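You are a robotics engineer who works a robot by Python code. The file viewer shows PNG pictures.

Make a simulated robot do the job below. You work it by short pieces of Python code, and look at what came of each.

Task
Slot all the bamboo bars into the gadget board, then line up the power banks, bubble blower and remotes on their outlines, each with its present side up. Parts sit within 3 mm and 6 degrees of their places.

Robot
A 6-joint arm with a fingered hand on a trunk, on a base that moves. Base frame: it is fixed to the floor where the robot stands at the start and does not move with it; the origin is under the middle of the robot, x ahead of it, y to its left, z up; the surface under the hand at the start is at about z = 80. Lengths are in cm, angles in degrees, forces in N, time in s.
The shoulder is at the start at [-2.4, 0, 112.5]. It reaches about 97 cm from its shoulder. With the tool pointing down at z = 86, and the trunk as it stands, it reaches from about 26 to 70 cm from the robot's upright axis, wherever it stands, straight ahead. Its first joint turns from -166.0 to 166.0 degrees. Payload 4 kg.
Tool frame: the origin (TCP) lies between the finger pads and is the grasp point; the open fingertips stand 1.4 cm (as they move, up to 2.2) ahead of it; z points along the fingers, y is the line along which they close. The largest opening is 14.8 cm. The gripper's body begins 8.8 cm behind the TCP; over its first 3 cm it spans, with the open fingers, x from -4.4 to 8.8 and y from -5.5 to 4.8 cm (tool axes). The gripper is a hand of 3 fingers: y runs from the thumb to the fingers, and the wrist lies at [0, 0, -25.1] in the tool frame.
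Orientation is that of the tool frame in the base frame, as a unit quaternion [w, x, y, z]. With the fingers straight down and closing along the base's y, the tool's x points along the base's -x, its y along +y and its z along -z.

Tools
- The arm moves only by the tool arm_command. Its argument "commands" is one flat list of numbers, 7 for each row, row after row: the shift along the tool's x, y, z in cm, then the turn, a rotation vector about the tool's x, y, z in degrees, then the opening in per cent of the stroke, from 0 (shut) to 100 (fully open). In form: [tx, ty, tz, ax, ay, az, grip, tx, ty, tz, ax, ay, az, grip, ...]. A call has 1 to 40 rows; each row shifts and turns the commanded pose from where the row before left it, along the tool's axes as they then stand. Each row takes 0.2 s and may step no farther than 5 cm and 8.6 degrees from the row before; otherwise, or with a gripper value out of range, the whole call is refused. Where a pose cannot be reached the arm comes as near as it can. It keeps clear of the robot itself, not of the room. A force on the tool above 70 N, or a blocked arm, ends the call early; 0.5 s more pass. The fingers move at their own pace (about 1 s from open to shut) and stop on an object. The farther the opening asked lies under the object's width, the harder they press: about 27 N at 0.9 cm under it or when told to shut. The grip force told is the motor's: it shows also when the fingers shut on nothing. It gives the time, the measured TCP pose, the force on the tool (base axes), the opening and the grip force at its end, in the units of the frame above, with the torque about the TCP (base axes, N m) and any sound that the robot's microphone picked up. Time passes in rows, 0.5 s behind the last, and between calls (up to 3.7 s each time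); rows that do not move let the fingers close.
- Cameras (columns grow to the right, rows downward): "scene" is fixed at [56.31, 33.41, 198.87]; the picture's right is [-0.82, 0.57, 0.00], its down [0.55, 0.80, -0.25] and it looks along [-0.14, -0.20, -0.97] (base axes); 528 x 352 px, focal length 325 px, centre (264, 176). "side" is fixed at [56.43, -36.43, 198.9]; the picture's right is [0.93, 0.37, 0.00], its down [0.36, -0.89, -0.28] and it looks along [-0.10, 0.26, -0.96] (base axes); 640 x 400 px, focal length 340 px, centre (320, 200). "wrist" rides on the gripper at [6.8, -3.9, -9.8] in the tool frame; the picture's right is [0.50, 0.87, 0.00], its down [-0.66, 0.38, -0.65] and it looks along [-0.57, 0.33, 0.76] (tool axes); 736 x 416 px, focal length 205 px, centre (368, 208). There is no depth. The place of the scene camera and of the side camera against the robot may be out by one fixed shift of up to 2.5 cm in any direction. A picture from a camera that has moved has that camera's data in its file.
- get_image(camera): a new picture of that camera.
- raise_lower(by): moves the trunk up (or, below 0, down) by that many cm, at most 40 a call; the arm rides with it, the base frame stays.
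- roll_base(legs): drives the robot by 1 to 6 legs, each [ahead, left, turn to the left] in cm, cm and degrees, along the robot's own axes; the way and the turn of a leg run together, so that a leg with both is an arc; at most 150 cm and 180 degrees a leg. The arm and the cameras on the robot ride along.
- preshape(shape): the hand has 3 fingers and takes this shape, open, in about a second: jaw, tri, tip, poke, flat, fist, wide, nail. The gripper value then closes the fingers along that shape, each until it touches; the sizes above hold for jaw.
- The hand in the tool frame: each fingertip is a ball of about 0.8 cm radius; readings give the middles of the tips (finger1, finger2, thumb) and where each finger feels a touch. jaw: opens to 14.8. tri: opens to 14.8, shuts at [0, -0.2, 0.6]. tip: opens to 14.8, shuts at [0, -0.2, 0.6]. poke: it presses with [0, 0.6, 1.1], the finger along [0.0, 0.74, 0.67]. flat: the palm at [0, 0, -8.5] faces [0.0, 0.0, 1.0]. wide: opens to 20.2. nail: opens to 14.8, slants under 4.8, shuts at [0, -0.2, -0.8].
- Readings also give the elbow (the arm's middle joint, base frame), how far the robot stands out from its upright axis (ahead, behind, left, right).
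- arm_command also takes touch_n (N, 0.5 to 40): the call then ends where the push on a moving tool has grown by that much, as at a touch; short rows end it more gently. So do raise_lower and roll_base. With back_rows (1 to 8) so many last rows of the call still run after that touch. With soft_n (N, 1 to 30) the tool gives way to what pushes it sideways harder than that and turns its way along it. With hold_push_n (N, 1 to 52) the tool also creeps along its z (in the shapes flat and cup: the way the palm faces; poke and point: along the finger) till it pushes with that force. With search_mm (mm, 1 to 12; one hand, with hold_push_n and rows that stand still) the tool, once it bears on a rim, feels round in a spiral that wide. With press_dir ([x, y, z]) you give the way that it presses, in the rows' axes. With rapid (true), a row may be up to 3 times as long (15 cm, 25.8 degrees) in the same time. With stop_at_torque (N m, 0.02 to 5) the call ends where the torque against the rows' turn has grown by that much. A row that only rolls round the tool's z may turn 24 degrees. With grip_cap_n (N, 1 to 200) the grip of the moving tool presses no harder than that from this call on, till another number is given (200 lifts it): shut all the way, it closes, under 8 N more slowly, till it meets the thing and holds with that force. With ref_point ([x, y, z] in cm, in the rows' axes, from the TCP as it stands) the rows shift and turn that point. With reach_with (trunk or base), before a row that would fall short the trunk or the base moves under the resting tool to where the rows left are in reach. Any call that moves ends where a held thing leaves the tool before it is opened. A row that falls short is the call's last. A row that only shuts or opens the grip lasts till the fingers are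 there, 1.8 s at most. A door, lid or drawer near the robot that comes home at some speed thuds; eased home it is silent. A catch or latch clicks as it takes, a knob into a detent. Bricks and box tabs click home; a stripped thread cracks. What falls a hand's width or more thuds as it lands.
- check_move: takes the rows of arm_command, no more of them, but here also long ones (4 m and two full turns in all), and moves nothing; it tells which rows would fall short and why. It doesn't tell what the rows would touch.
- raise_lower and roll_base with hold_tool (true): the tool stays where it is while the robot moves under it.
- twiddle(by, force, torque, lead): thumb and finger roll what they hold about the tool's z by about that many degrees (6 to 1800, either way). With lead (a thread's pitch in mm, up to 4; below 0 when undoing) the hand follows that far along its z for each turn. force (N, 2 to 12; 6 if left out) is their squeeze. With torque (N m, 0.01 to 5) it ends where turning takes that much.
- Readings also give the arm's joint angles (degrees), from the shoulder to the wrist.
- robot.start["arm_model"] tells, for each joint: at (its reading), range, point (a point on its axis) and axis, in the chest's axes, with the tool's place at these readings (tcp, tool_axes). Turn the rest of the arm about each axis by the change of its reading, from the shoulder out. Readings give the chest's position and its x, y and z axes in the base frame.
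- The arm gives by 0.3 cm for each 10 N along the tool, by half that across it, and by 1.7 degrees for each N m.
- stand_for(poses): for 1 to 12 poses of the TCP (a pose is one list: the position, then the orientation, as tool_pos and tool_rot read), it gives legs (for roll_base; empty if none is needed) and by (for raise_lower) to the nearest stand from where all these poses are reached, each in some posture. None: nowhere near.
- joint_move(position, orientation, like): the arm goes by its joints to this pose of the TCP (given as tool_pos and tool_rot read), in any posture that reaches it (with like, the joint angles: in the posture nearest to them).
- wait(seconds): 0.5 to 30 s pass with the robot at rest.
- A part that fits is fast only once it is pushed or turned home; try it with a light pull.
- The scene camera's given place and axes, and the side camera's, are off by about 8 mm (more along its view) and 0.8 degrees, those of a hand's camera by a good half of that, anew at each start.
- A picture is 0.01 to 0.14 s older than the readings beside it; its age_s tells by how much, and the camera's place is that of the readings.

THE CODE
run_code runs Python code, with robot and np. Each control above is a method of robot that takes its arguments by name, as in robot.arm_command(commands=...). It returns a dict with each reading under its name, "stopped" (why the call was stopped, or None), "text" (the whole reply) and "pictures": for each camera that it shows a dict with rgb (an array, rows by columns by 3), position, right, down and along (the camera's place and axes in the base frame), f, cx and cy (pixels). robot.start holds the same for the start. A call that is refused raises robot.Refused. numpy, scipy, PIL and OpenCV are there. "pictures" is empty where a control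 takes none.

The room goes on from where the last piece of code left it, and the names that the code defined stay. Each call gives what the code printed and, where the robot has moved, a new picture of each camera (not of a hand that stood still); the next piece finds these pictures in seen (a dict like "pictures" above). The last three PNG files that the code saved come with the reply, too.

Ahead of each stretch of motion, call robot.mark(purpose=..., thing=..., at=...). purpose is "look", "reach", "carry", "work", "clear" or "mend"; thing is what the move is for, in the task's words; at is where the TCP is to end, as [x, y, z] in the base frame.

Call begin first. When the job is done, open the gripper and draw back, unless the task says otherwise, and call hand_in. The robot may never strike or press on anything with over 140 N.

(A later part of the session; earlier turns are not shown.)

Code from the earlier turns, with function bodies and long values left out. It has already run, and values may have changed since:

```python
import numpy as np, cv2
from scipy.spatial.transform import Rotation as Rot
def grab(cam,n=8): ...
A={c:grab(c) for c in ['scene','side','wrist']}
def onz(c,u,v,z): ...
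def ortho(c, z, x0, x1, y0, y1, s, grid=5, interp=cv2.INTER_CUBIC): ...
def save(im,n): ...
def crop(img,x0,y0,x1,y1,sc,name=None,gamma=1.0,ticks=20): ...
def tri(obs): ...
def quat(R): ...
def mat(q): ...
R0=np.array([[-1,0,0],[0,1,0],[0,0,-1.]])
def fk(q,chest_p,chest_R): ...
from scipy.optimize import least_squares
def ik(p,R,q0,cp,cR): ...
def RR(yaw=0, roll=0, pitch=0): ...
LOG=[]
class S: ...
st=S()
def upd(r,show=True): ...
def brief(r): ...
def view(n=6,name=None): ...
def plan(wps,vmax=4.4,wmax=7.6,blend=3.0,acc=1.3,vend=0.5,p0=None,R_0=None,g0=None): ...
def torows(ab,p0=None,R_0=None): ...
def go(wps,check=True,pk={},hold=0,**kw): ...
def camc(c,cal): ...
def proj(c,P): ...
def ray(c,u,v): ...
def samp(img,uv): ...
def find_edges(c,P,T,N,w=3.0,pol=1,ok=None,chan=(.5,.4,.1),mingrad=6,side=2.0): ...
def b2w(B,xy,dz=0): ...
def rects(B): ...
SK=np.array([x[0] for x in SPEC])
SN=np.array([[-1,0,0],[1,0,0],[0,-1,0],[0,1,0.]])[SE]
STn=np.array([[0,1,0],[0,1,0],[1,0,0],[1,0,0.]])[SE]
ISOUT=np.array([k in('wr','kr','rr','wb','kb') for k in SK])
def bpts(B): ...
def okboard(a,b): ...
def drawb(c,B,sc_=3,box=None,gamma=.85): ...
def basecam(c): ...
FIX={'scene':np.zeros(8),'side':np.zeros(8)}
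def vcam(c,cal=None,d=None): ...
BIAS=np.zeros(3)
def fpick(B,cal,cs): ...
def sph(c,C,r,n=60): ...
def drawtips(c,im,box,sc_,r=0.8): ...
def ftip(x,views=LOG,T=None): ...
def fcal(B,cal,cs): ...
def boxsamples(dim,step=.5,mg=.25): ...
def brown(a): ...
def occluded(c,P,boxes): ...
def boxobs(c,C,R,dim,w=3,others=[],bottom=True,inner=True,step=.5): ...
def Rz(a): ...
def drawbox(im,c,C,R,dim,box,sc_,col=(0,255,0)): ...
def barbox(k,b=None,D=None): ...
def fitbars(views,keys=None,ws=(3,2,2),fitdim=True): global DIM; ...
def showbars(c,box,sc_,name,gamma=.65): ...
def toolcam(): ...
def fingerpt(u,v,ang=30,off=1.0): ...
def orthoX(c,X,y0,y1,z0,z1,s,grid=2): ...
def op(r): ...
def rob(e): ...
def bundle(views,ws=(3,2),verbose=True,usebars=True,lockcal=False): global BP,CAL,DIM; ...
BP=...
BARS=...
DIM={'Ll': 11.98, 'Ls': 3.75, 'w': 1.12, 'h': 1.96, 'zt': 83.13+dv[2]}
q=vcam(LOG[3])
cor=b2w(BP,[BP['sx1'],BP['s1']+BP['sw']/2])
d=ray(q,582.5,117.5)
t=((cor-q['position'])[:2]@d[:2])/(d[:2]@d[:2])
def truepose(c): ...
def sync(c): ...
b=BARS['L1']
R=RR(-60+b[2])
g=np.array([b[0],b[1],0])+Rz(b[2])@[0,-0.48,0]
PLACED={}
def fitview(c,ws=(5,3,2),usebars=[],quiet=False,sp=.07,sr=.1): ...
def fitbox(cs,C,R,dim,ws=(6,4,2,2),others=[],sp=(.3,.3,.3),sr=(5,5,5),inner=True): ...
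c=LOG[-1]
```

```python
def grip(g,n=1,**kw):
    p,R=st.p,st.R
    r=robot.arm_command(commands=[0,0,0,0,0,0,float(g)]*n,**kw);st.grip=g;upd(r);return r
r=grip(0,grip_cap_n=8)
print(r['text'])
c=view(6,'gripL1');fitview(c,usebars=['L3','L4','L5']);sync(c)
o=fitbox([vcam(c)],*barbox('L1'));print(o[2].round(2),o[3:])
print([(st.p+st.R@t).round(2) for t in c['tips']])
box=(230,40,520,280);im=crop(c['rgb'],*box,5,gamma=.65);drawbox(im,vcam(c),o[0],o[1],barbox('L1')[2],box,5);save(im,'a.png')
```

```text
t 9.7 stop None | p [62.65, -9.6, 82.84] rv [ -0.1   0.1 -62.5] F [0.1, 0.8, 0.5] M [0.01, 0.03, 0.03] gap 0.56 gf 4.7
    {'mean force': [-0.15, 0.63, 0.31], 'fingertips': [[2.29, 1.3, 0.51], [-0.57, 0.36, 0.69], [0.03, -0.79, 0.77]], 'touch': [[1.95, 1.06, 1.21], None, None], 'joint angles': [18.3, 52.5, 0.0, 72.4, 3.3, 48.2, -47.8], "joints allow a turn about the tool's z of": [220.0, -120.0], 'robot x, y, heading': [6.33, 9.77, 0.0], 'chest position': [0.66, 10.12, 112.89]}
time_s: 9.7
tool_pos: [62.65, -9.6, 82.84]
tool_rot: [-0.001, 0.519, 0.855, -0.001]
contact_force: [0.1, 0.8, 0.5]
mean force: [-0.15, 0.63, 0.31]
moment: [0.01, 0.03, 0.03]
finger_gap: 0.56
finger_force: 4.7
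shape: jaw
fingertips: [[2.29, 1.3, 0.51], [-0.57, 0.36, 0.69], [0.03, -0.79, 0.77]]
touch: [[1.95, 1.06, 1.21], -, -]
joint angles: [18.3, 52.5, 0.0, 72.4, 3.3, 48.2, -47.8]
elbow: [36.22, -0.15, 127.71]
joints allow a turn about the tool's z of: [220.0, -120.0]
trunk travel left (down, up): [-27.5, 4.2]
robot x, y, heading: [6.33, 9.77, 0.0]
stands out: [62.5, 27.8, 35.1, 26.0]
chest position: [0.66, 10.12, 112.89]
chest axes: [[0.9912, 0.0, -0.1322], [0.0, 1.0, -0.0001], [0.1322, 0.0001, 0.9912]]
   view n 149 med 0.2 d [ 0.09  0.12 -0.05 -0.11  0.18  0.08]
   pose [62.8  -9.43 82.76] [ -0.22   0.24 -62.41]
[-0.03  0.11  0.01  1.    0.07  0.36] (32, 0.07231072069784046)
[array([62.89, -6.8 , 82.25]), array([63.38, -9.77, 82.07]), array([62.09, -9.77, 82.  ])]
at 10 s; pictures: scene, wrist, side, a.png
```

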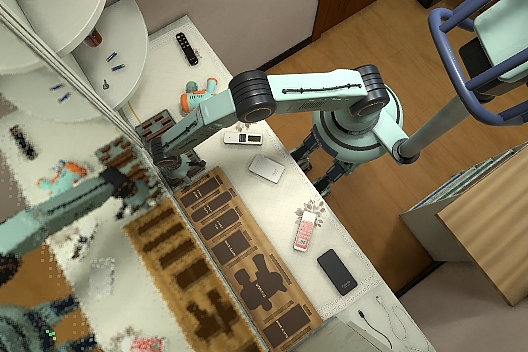

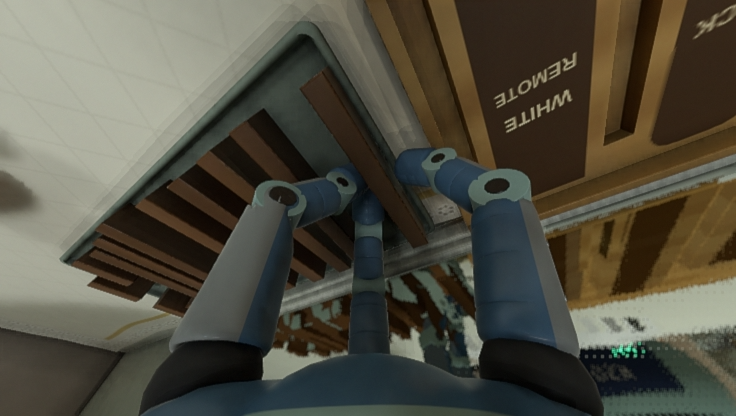

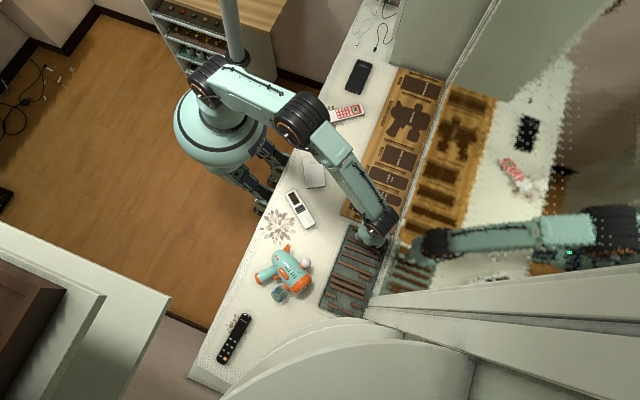

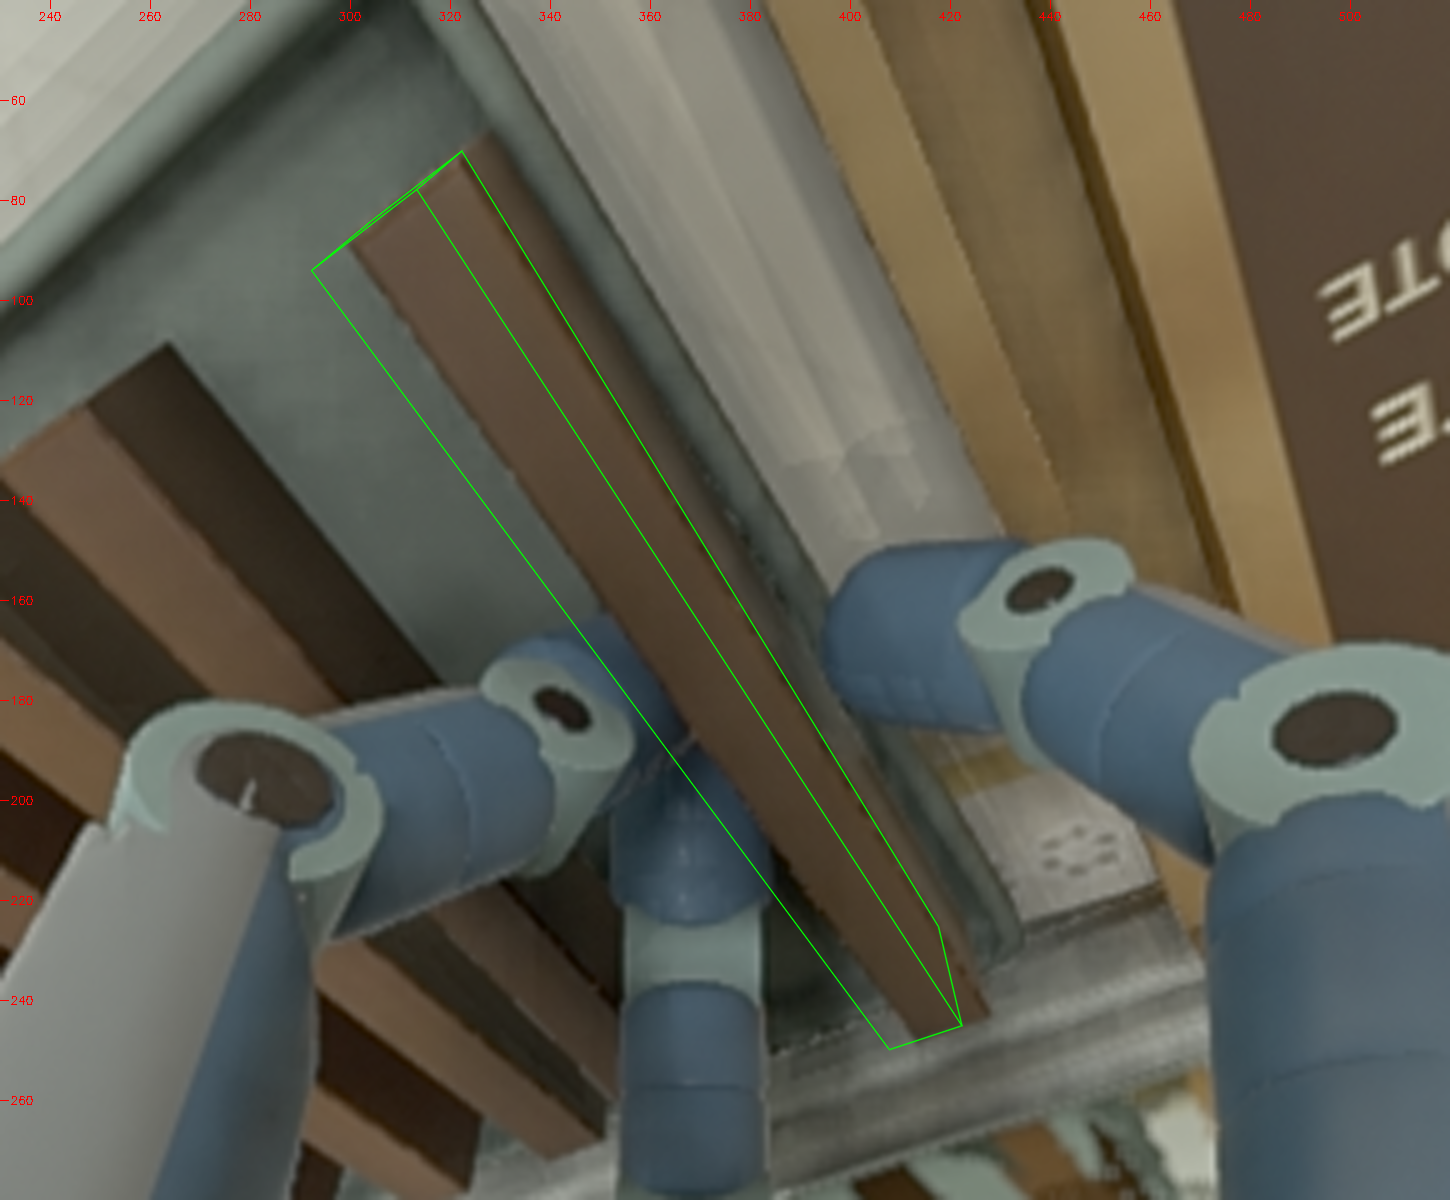

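```python
def searchbox(cs,C,R,dim,offs,others=[],**kw):
    best=None
    for o in offs:
        f=fitbox(cs,C+R@np.array(o[:3]),R@Rz(o[3]),dim,ws=(4,3,2),others=others,**kw)
        sc_=f[3]/(0.15+f[4])
        if best is None or sc_>best[0]: best=(sc_,f)
    return best[1]
def flatfit(cs,k,dys=(0,),dyaws=(0,)):
    C,R,dim=barbox(k)
    f=searchbox(cs,C,R,dim,[(0,dy,0,a) for dy in dys for a in dyaws],others=[barbox(x) for x in BARS if x!=k],sp=(.3,.3,.02),sr=(.3,.1,3))
    yaw=np.degrees(np.arctan2(f[1][1,0],f[1][0,0]));BARS[k]=[f[0][0],f[0][1],yaw];print('  ',k,np.round(BARS[k],2),f[3:])
c=LOG[-1]
flatfit([vcam(c)],'L1',(.3,.5,.7));flatfit([vcam(c),vcam(LOG[-2])],'L2',(-.3,-.5),(-3,-5))
showbars(c,(130,50,470,310),4.5,'a.png',gamma=.6)
q=vcam(c)
print('rim',tri([(vcam(LOG[3]),327,42),(vcam(LOG[2]),353.5,142.5)]))
```

```text
L1 [62.77 -8.52 -1.94] (77, 0.11266406280303363)
   L2 [ 62.34 -12.88  -5.07] (90, 0.23630649943487902)
rim (array([55.51, -7.8 , 81.5 ]), [array([-0. ,  0.1]), array([ 0.1, -0. ])])
at 10 s; pictures: a.png
```

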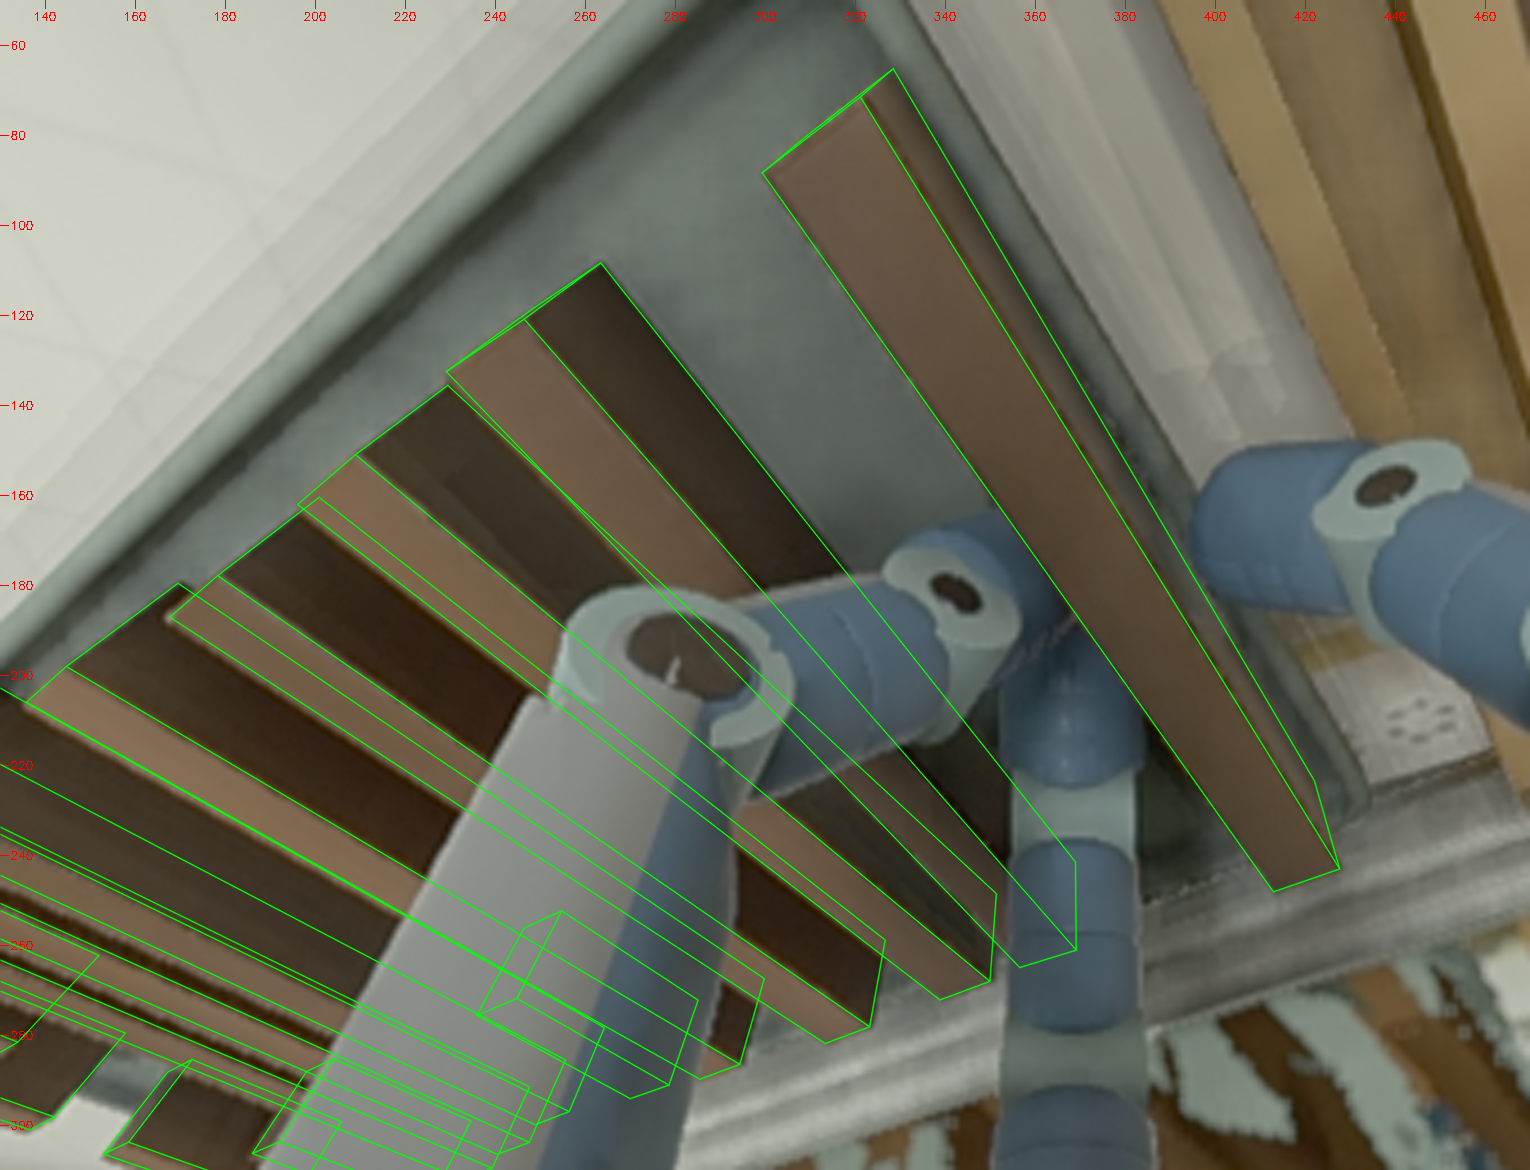

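```python
robot.mark(purpose='mend',thing='first long bamboo bar (finger caught the tray rim)',at=[62.77,-8.97,82.87])
b=BARS['L1'];R=RR(-60+b[2],-3)
g=np.array([b[0],b[1],0])+Rz(b[2])@[0,-0.47,0]
p1=np.array([g[0],g[1],82.87])
ab=[(st.p,st.R,24),(st.p*.5+p1*.5+[0,0,.1],R,24),(p1,R,24),(p1,R,24),(p1,R,0)]
r=upd(robot.arm_command(commands=torows(ab),grip_cap_n=8));st.grip=0
c=view(6,'gripL1b');fitview(c,usebars=['L3','L4','L5']);sync(c)
C,R_,dim=barbox('L1')
o=searchbox([vcam(c)],C,R_,dim,[(0,dy,0,0) for dy in(-.2,0,.2)]);print(o[0].round(2),Rot.from_matrix(o[1]).as_rotvec(degrees=True).round(1),o[3:])
print([(st.p+st.R@t).round(2) for t in c['tips']])
box=(230,40,520,280);im=crop(c['rgb'],*box,5,gamma=.65);drawbox(im,vcam(c),o[0],o[1],dim,box,5);save(im,'a.png')
```

```text
t 12.6 stop None | p [62.73, -9.3, 82.96] rv [  3.    1.2 -62. ] F [-0.7, -0.8, 2.6] M [0.02, -0.02, 0.0] gap 0.73 gf 0.5
    {'mean force': [0.23, 0.61, 1.47], 'fingertips': [[1.72, 0.99, 0.72], [-1.14, 0.67, 0.64], [-0.02, -1.0, 0.72]], 'touch': [[1.3, 0.78, 1.05], None, [0.47, -0.72, 0.68]], 'joint angles': [19.2, 52.4, 0.0, 72.4, 7.4, 48.7, -52.0], "joints allow a turn about the tool's z of": [220.0, -120.0], 'robot x, y, heading': [6.33, 9.77, 0.0], 'chest position': [0.64, 10.1, 112.89]}
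   view n 160 med 0.23 d [ 0.01  0.08 -0.01 -0.14  0.12  0.06]
   pose [62.72 -9.11 82.93] [  2.79   1.22 -61.9 ]
[62.88 -8.62 81.58] [-9.1 -0.6 -1.1] (81, 0.15076683384302114)
[array([62.79, -7.09, 82.31]), array([63.85, -9.76, 82.26]), array([61.85, -9.56, 82.18])]
at 13 s; pictures: scene, wrist, side, a.png
```

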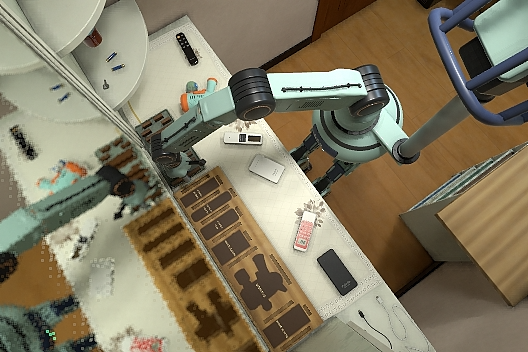

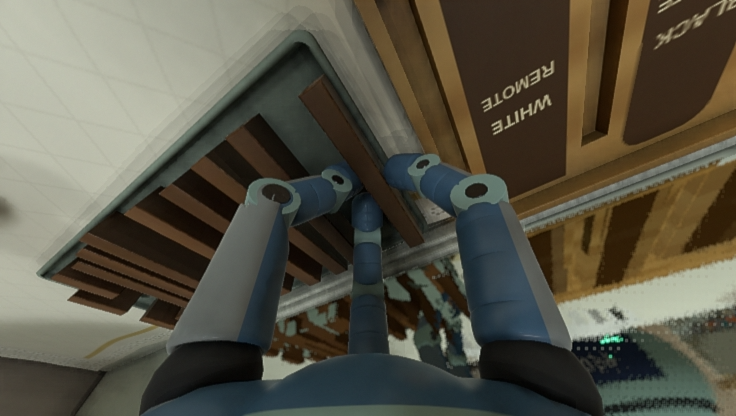

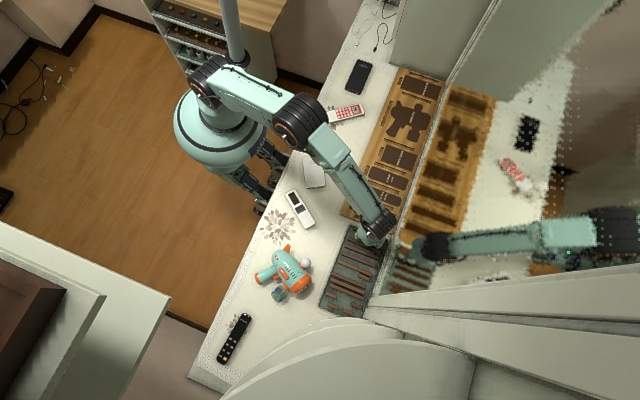

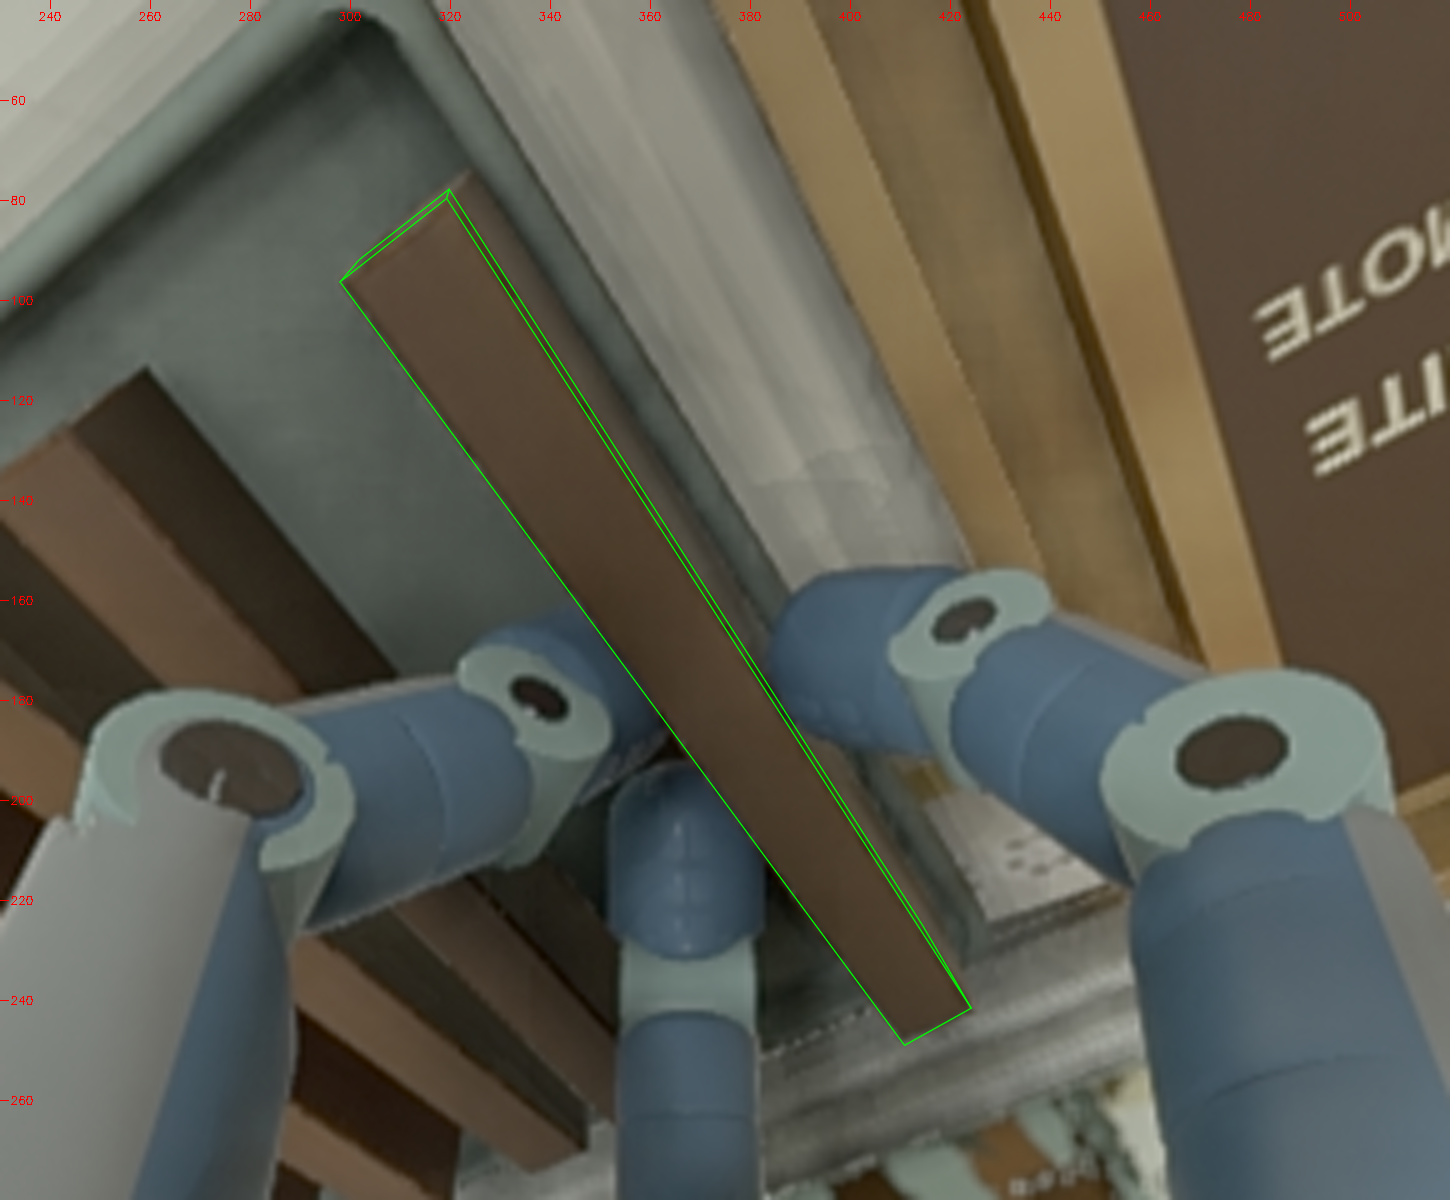

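```python
robot.mark(purpose='carry',thing='first long bamboo bar',at=[61.65,-4.4,83.2])
ab=[(st.p+[0,0,z],st.R,0) for z in(.08,.15,.22,.3,.45,.7,1.0)]
r=upd(robot.arm_command(commands=torows(ab),grip_cap_n=12))
c=view(6,'liftL1');fitview(c,usebars=['L3','L4','L5']);sync(c)
C,R_,dim=barbox('L1')
o=searchbox([vcam(c)],C+[0,0,.9],R_,dim,[(0,dy,dz,0) for dy in(-.2,0,.2) for dz in(0,-.9)]);print(o[0].round(2),Rot.from_matrix(o[1]).as_rotvec(degrees=True).round(1),o[3:])
print([(st.p+st.R@t).round(2) for t in c['tips']])
box=(230,40,520,280);im=crop(c['rgb'],*box,5,gamma=.65);drawbox(im,vcam(c),o[0],o[1],dim,box,5);save(im,'a.png')
```

```text
t 14.3 stop None | p [62.74, -9.09, 83.84] rv [  2.9   1.1 -62. ] F [0.4, -1.5, -0.9] M [0.01, 0.0, 0.0] gap 0.77 gf 11.9
    {'fingertips': [[1.5, 1.04, 0.7], [-0.62, 0.14, 0.27], [-0.03, -0.72, 0.48]], 'touch': [[1.12, 0.79, 0.65], None, [0.16, -0.4, 0.52]], 'joint angles': [19.2, 51.4, 0.0, 72.7, 7.2, 49.3, -51.8], "joints allow a turn about the tool's z of": [220.0, -120.0], 'robot x, y, heading': [6.33, 9.77, 0.0], 'chest position': [0.66, 10.12, 112.89]}
   view n 177 med 0.17 d [ 0.01  0.07 -0.01 -0.06  0.11  0.05]
   pose [62.75 -9.07 83.78] [  2.75   1.14 -61.88]
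[62.68 -8.53 81.74] [-0.9 -9.1 -4.1] (73, 0.19987729844696234)
[array([62.97, -7.22, 83.17]), array([63.17, -9.53, 83.49]), array([62.13, -9.41, 83.28])]
at 14 s; pictures: scene, wrist, side, a.png
```

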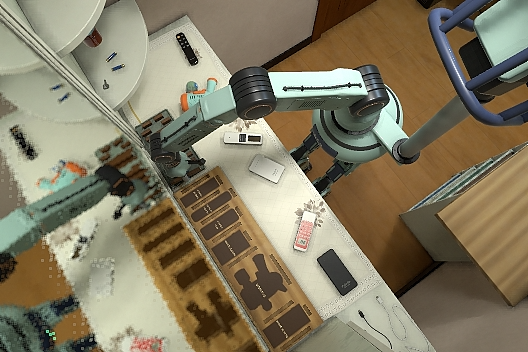

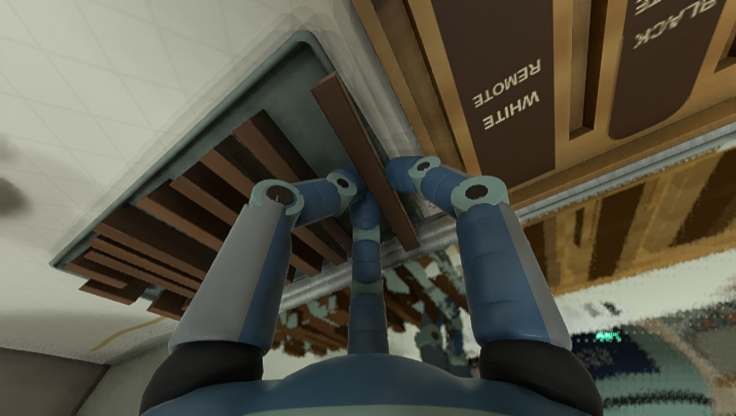

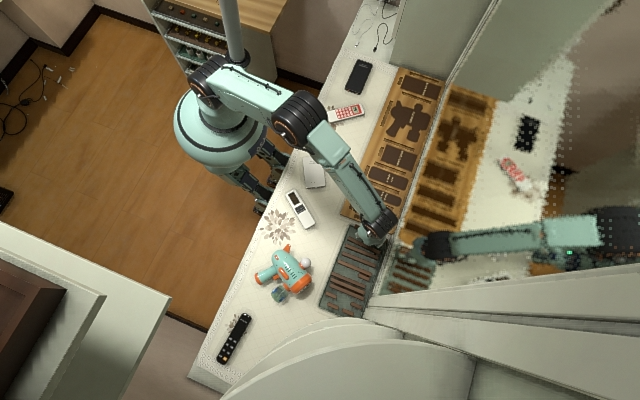

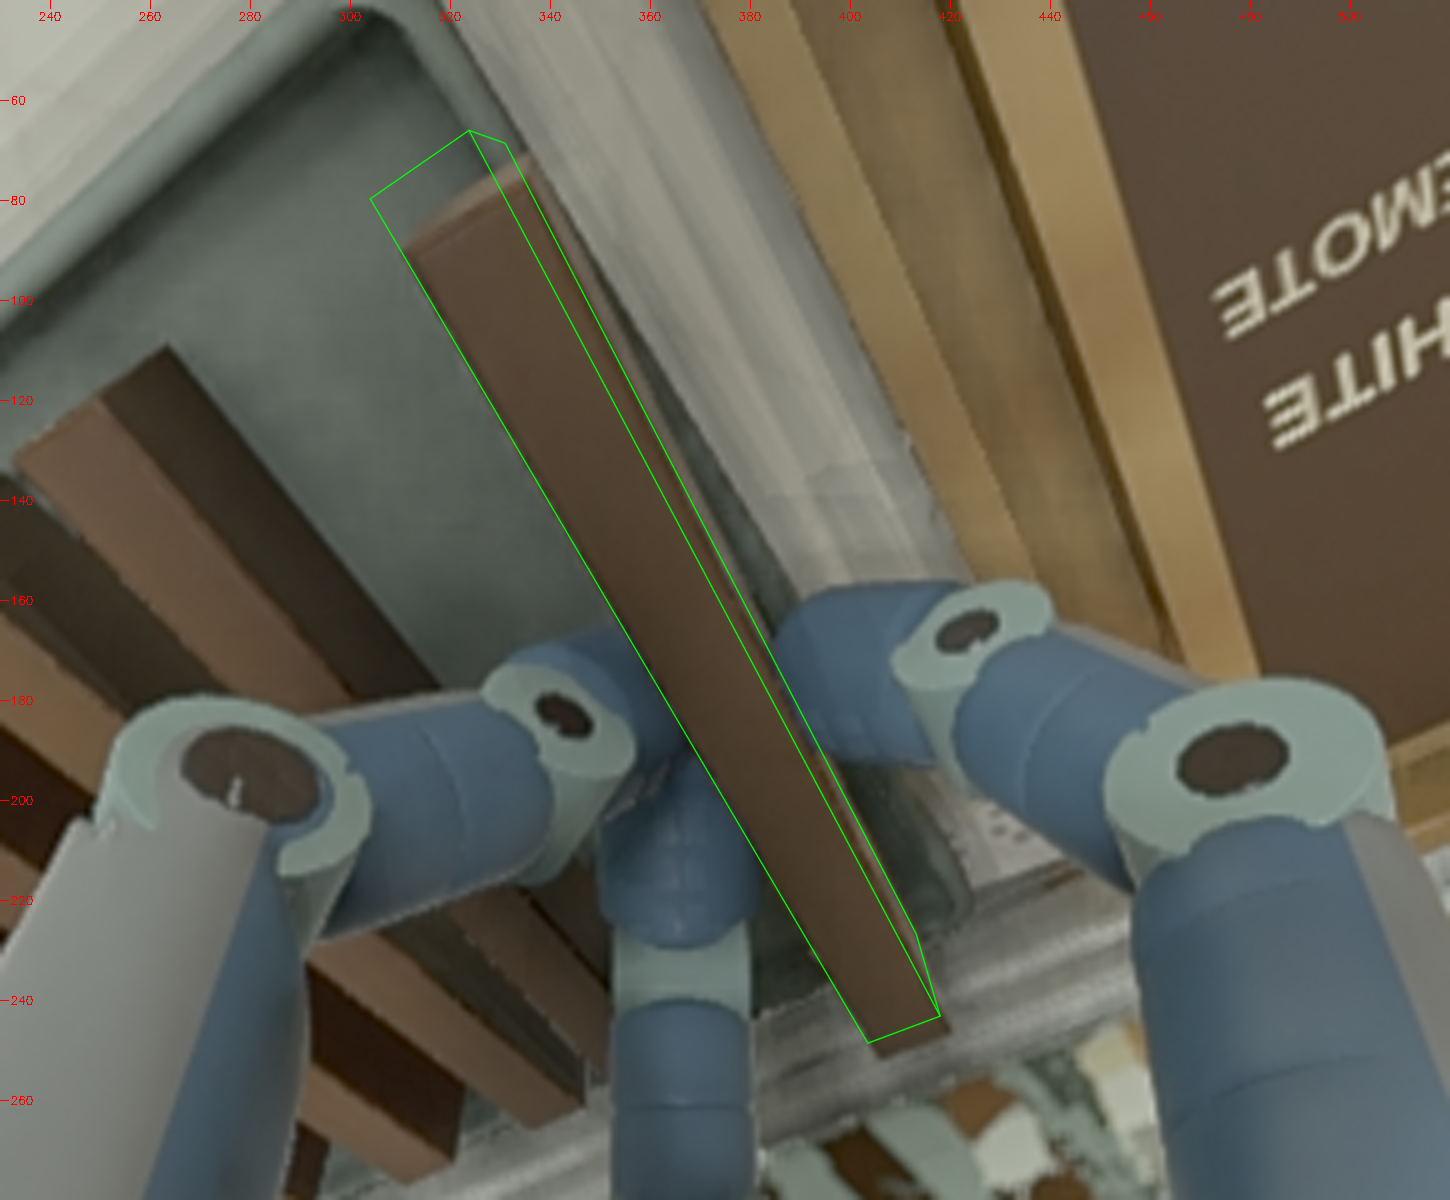

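```python
def pnpbox(q,C,R,dim,pts):
    def pose(x): return C+x[:3],Rot.from_rotvec(x[3:],degrees=True).as_matrix()@R
    def f(x):
        C2,R2=pose(x);return np.r_[np.concatenate([proj(q,C2+R2@(np.array(u)*dim/2))-p for u,p in pts]),x/np.r_[[3]*3,[40]*3]]
    r=least_squares(f,np.zeros(6));print('pnp res',r.fun[:-6].round(1));return pose(r.x)
c=LOG[-1];q=vcam(c);dim=np.array(barbox('L1')[2])
C,R_=pnpbox(q,barbox('L1')[0]+[0,0,.8],np.eye(3),dim,[((-1,-1,1),(310.5,90)),((-1,1,1),(334,75.5)),((1,-1,1),(406,251)),((1,1,1),(420,245.5)),((-1,1,-1),(336,70))])
print(C.round(2),Rot.from_matrix(R_).as_rotvec(degrees=True).round(1))
o=fitbox([q],C,R_,dim,ws=(3,2,2));print(o[0].round(2),Rot.from_matrix(o[1]).as_rotvec(degrees=True).round(1),o[3:])
print([(o[1].T@(st.p+st.R@t-o[0])).round(2) for t in c['tips']])
box=(280,50,460,270);im=crop(c['rgb'],*box,6,gamma=.6);drawbox(im,q,o[0],o[1],dim,box,6);save(im,'a.png')
S2={k:grab(k,4) for k in FIX}
ims=[]
for k,box in(('scene',(140,130,230,210)),('side',(330,195,420,275))):
    im=crop(S2[k]['rgb'],*box,9,gamma=.7);drawbox(im,camc(A[k],FIX[k]),o[0],o[1],dim,box,9);ims.append(im)
save(np.hstack(ims),'b.png')
```

```text
pnp res [-0.1  0.   0.1 -0.  -0.1 -0.2  0.1  0.1 -0.   0.1]
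[63.   -8.34 82.54] [-1.8  0.3 -6.1]
[63.06 -8.52 81.99] [-1.7 -6.8 -4.6] (77, 0.2641733194774768)
[array([-0.05,  1.25,  1.23]), array([ 0.37, -1.04,  1.44]), array([-0.69, -1.  ,  1.36])]
at 14 s; pictures: a.png, b.png
```

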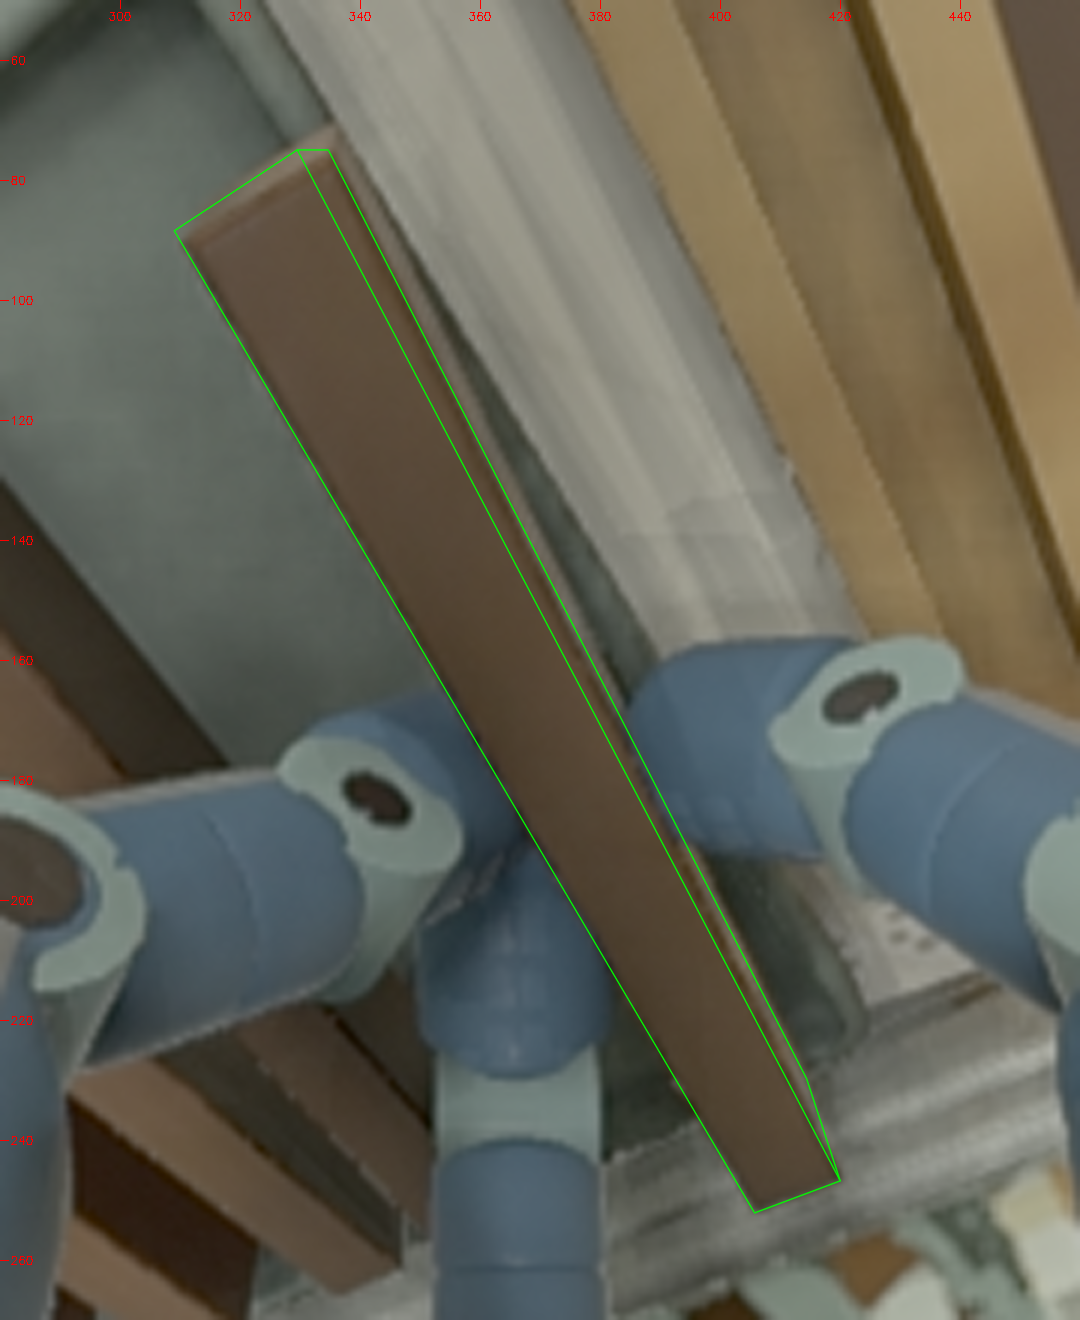

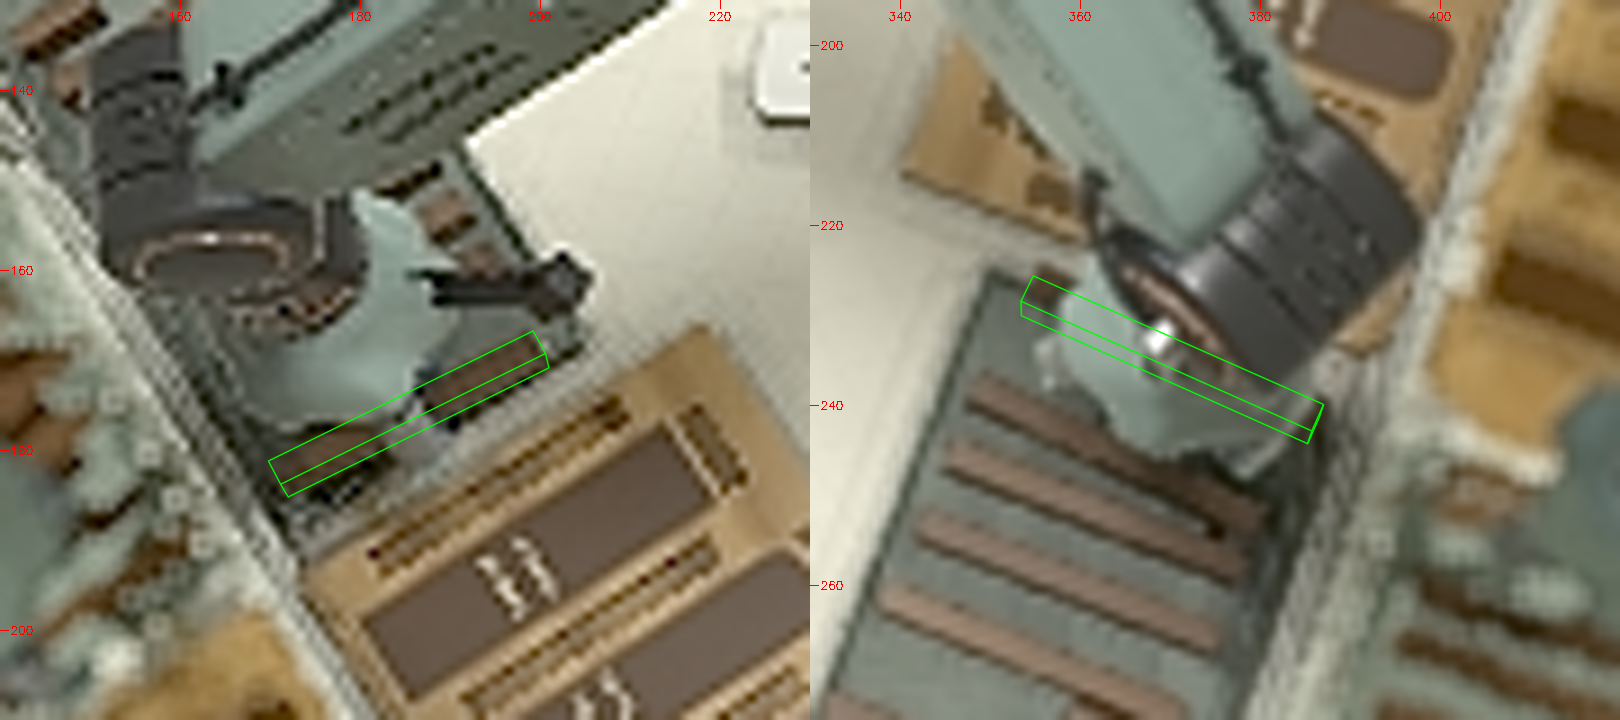

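```python
def slotpose(k,dz=0):
    x0,x1,y0,y1=rects(BP)[k];C=b2w(BP,[(x0+x1)/2,(y0+y1)/2]);C[2]=BP['z']-0.75+DIM['h']/2+dz
    return C,Rz(BP['yaw']+(90 if k[0]=='t' else 0))
H=S()
def sethold(C,R,dim): H.t=st.R.T@(C-st.p);H.R=st.R.T@R;H.dim=np.array(dim)
def held(p=None,R=None):
    p=st.p if p is None else p;R=st.R if R is None else R
    return p+R@H.t,R@H.R,H.dim
def toolfor(C,R):
    Rt=R@H.R.T;return C-Rt@H.t,Rt
sethold(C,R_,dim)
pt,Rt=toolfor(*slotpose('s0',0.75+0.4));print(pt,Rot.from_matrix(Rt@R0.T).as_rotvec(degrees=True))
r=go([(st.p+[0,0,1.6],None,0),(pt+[0,0,1.3],Rt,0),(pt,Rt,0)],pk=dict(vmax=2,wmax=5,blend=1))
c=view(6,'overs0');c['held']=[held()];fitview(c);sync(c)
def showhold(c,name='a.png',box=(230,20,520,290),sc_=4.5,gamma=.65):
    q=vcam(c);im=drawb(q,BP,sc_,box,gamma);drawbox(im,q,*held(),box,sc_,(255,255,0));save(im,name)
showhold(c)
def relslot(k):
    C,R,_=held();Cs,Rs=slotpose(k)
    if (R.T@Rs)[0,0]<0: Rs=Rs@Rz(180)
    print('   bar in slot axes',(Rs.T@(C-Cs)).round(2),Rot.from_matrix(Rs.T@R).as_rotvec(degrees=True).round(1))
relslot('s0')
```

```text
[61.46056337 -4.71202906 84.07539714] [  4.49549045   1.94539762 -56.00891472]
t 15.7 stop None | p [61.52, -4.89, 84.11] rv [  4.7   1.9 -56.2] F [-0.4, -1.3, -0.7] M [0.01, 0.01, 0.03] gap 0.77 gf 11.7
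    {'fingertips': [[1.5, 1.04, 0.7], [-0.62, 0.14, 0.27], [-0.03, -0.72, 0.48]], 'touch': [[1.05, 0.81, 0.52], None, [0.09, -0.22, 0.5]], 'joint angles': [16.5, 48.0, 0.0, 79.3, 9.6, 46.6, -56.9], "joints allow a turn about the tool's z of": [230.0, -110.0], 'robot x, y, heading': [6.33, 9.77, 0.0], 'chest position': [0.68, 10.1, 112.89]}
    rows 5 err [ 0.06 -0.18  0.03] [ 0.12 -0.09 -0.22]
   view n 131 med 0.18 d [ 0.06  0.17 -0.03  0.04  0.01  0.14]
   pose [61.57 -4.8  84.12] [  4.72   1.94 -56.03]
   bar in slot axes [ 0.11 -0.09  1.19] [ 0.2 -0.1 -0. ]
at 16 s; pictures: scene, wrist, side, a.png
```

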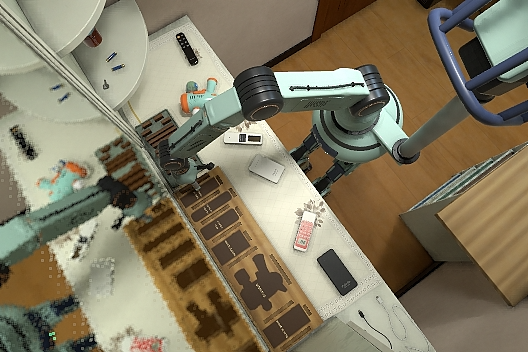

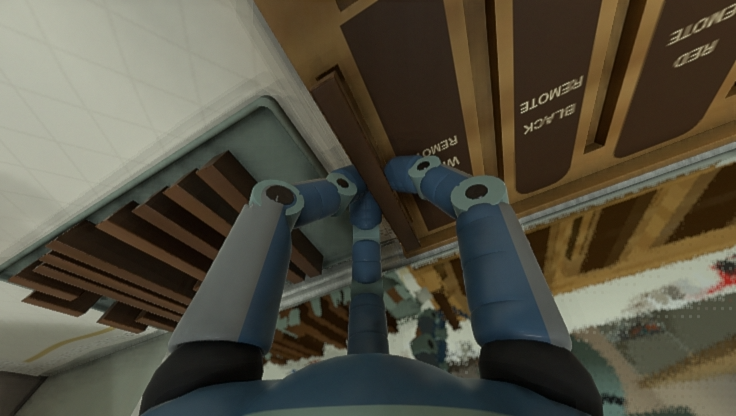

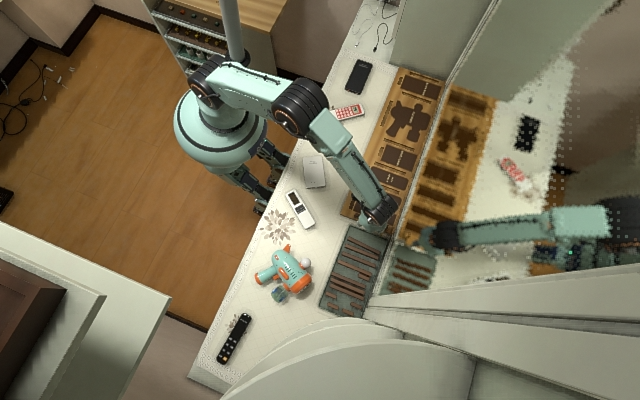

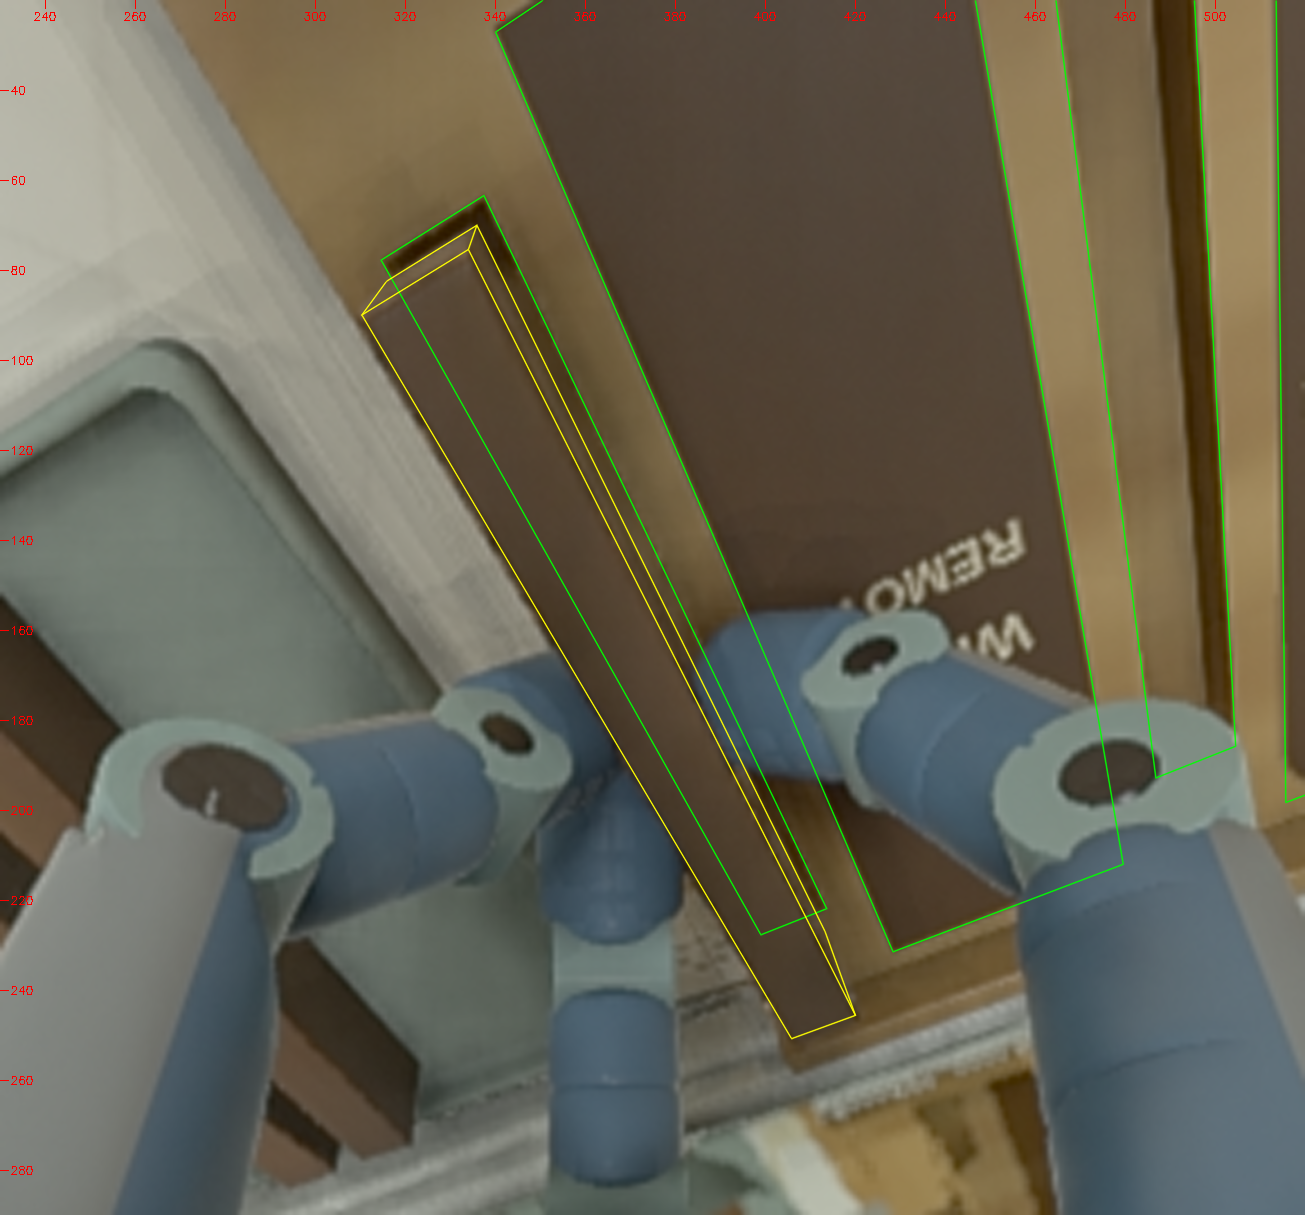

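```python
p1,Rt=toolfor(*slotpose('s0',0.95));p2,_=toolfor(*slotpose('s0',0.08))
ab=[(p1,Rt,0),(p1*.67+p2*.33,Rt,0),(p1*.33+p2*.67,Rt,0),(p2,Rt,0)]
r=upd(robot.arm_command(commands=torows(ab),touch_n=4))
c=view(6,'ins0');c['held']=[held()];fitview(c);sync(c);relslot('s0');showhold(c)
```

```text
t 17.3 stop stopped in row 4: the force on the tool changed by as much as was asked; the commanded pose now lies on the row's line, as far along as the tool got | p [61.42, -4.82, 83.25] rv [  4.7   1.9 -56.2] F [-0.1, 0.1, 2.1] M [0.0, 0.0, 0.0] gap 0.78 gf 12.1
    {'fingertips': [[1.5, 1.04, 0.7], [-0.62, 0.14, 0.27], [-0.03, -0.72, 0.48]], 'touch': [[1.09, 0.82, 0.62], None, [-0.02, -0.4, 0.63]], 'joint angles': [16.4, 48.8, 0.0, 79.5, 9.7, 45.8, -57.0], "joints allow a turn about the tool's z of": [230.0, -110.0], 'robot x, y, heading': [6.33, 9.77, 0.0], 'chest position': [0.65, 10.12, 112.89], 'stopped in row 4': "the force on the tool changed by as much as was asked; the commanded pose now lies on the row's line, as far along as the tool got"}
   view n 124 med 0.21 d [ 0.04  0.13 -0.01  0.06  0.01  0.12]
   pose [61.44 -4.68 83.3 ] [  4.66   1.91 -56.  ]
   bar in slot axes [-0.02  0.04  0.38] [ 0.1 -0.1  0. ]
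at 17 s; pictures: scene, wrist, side, a.png
```

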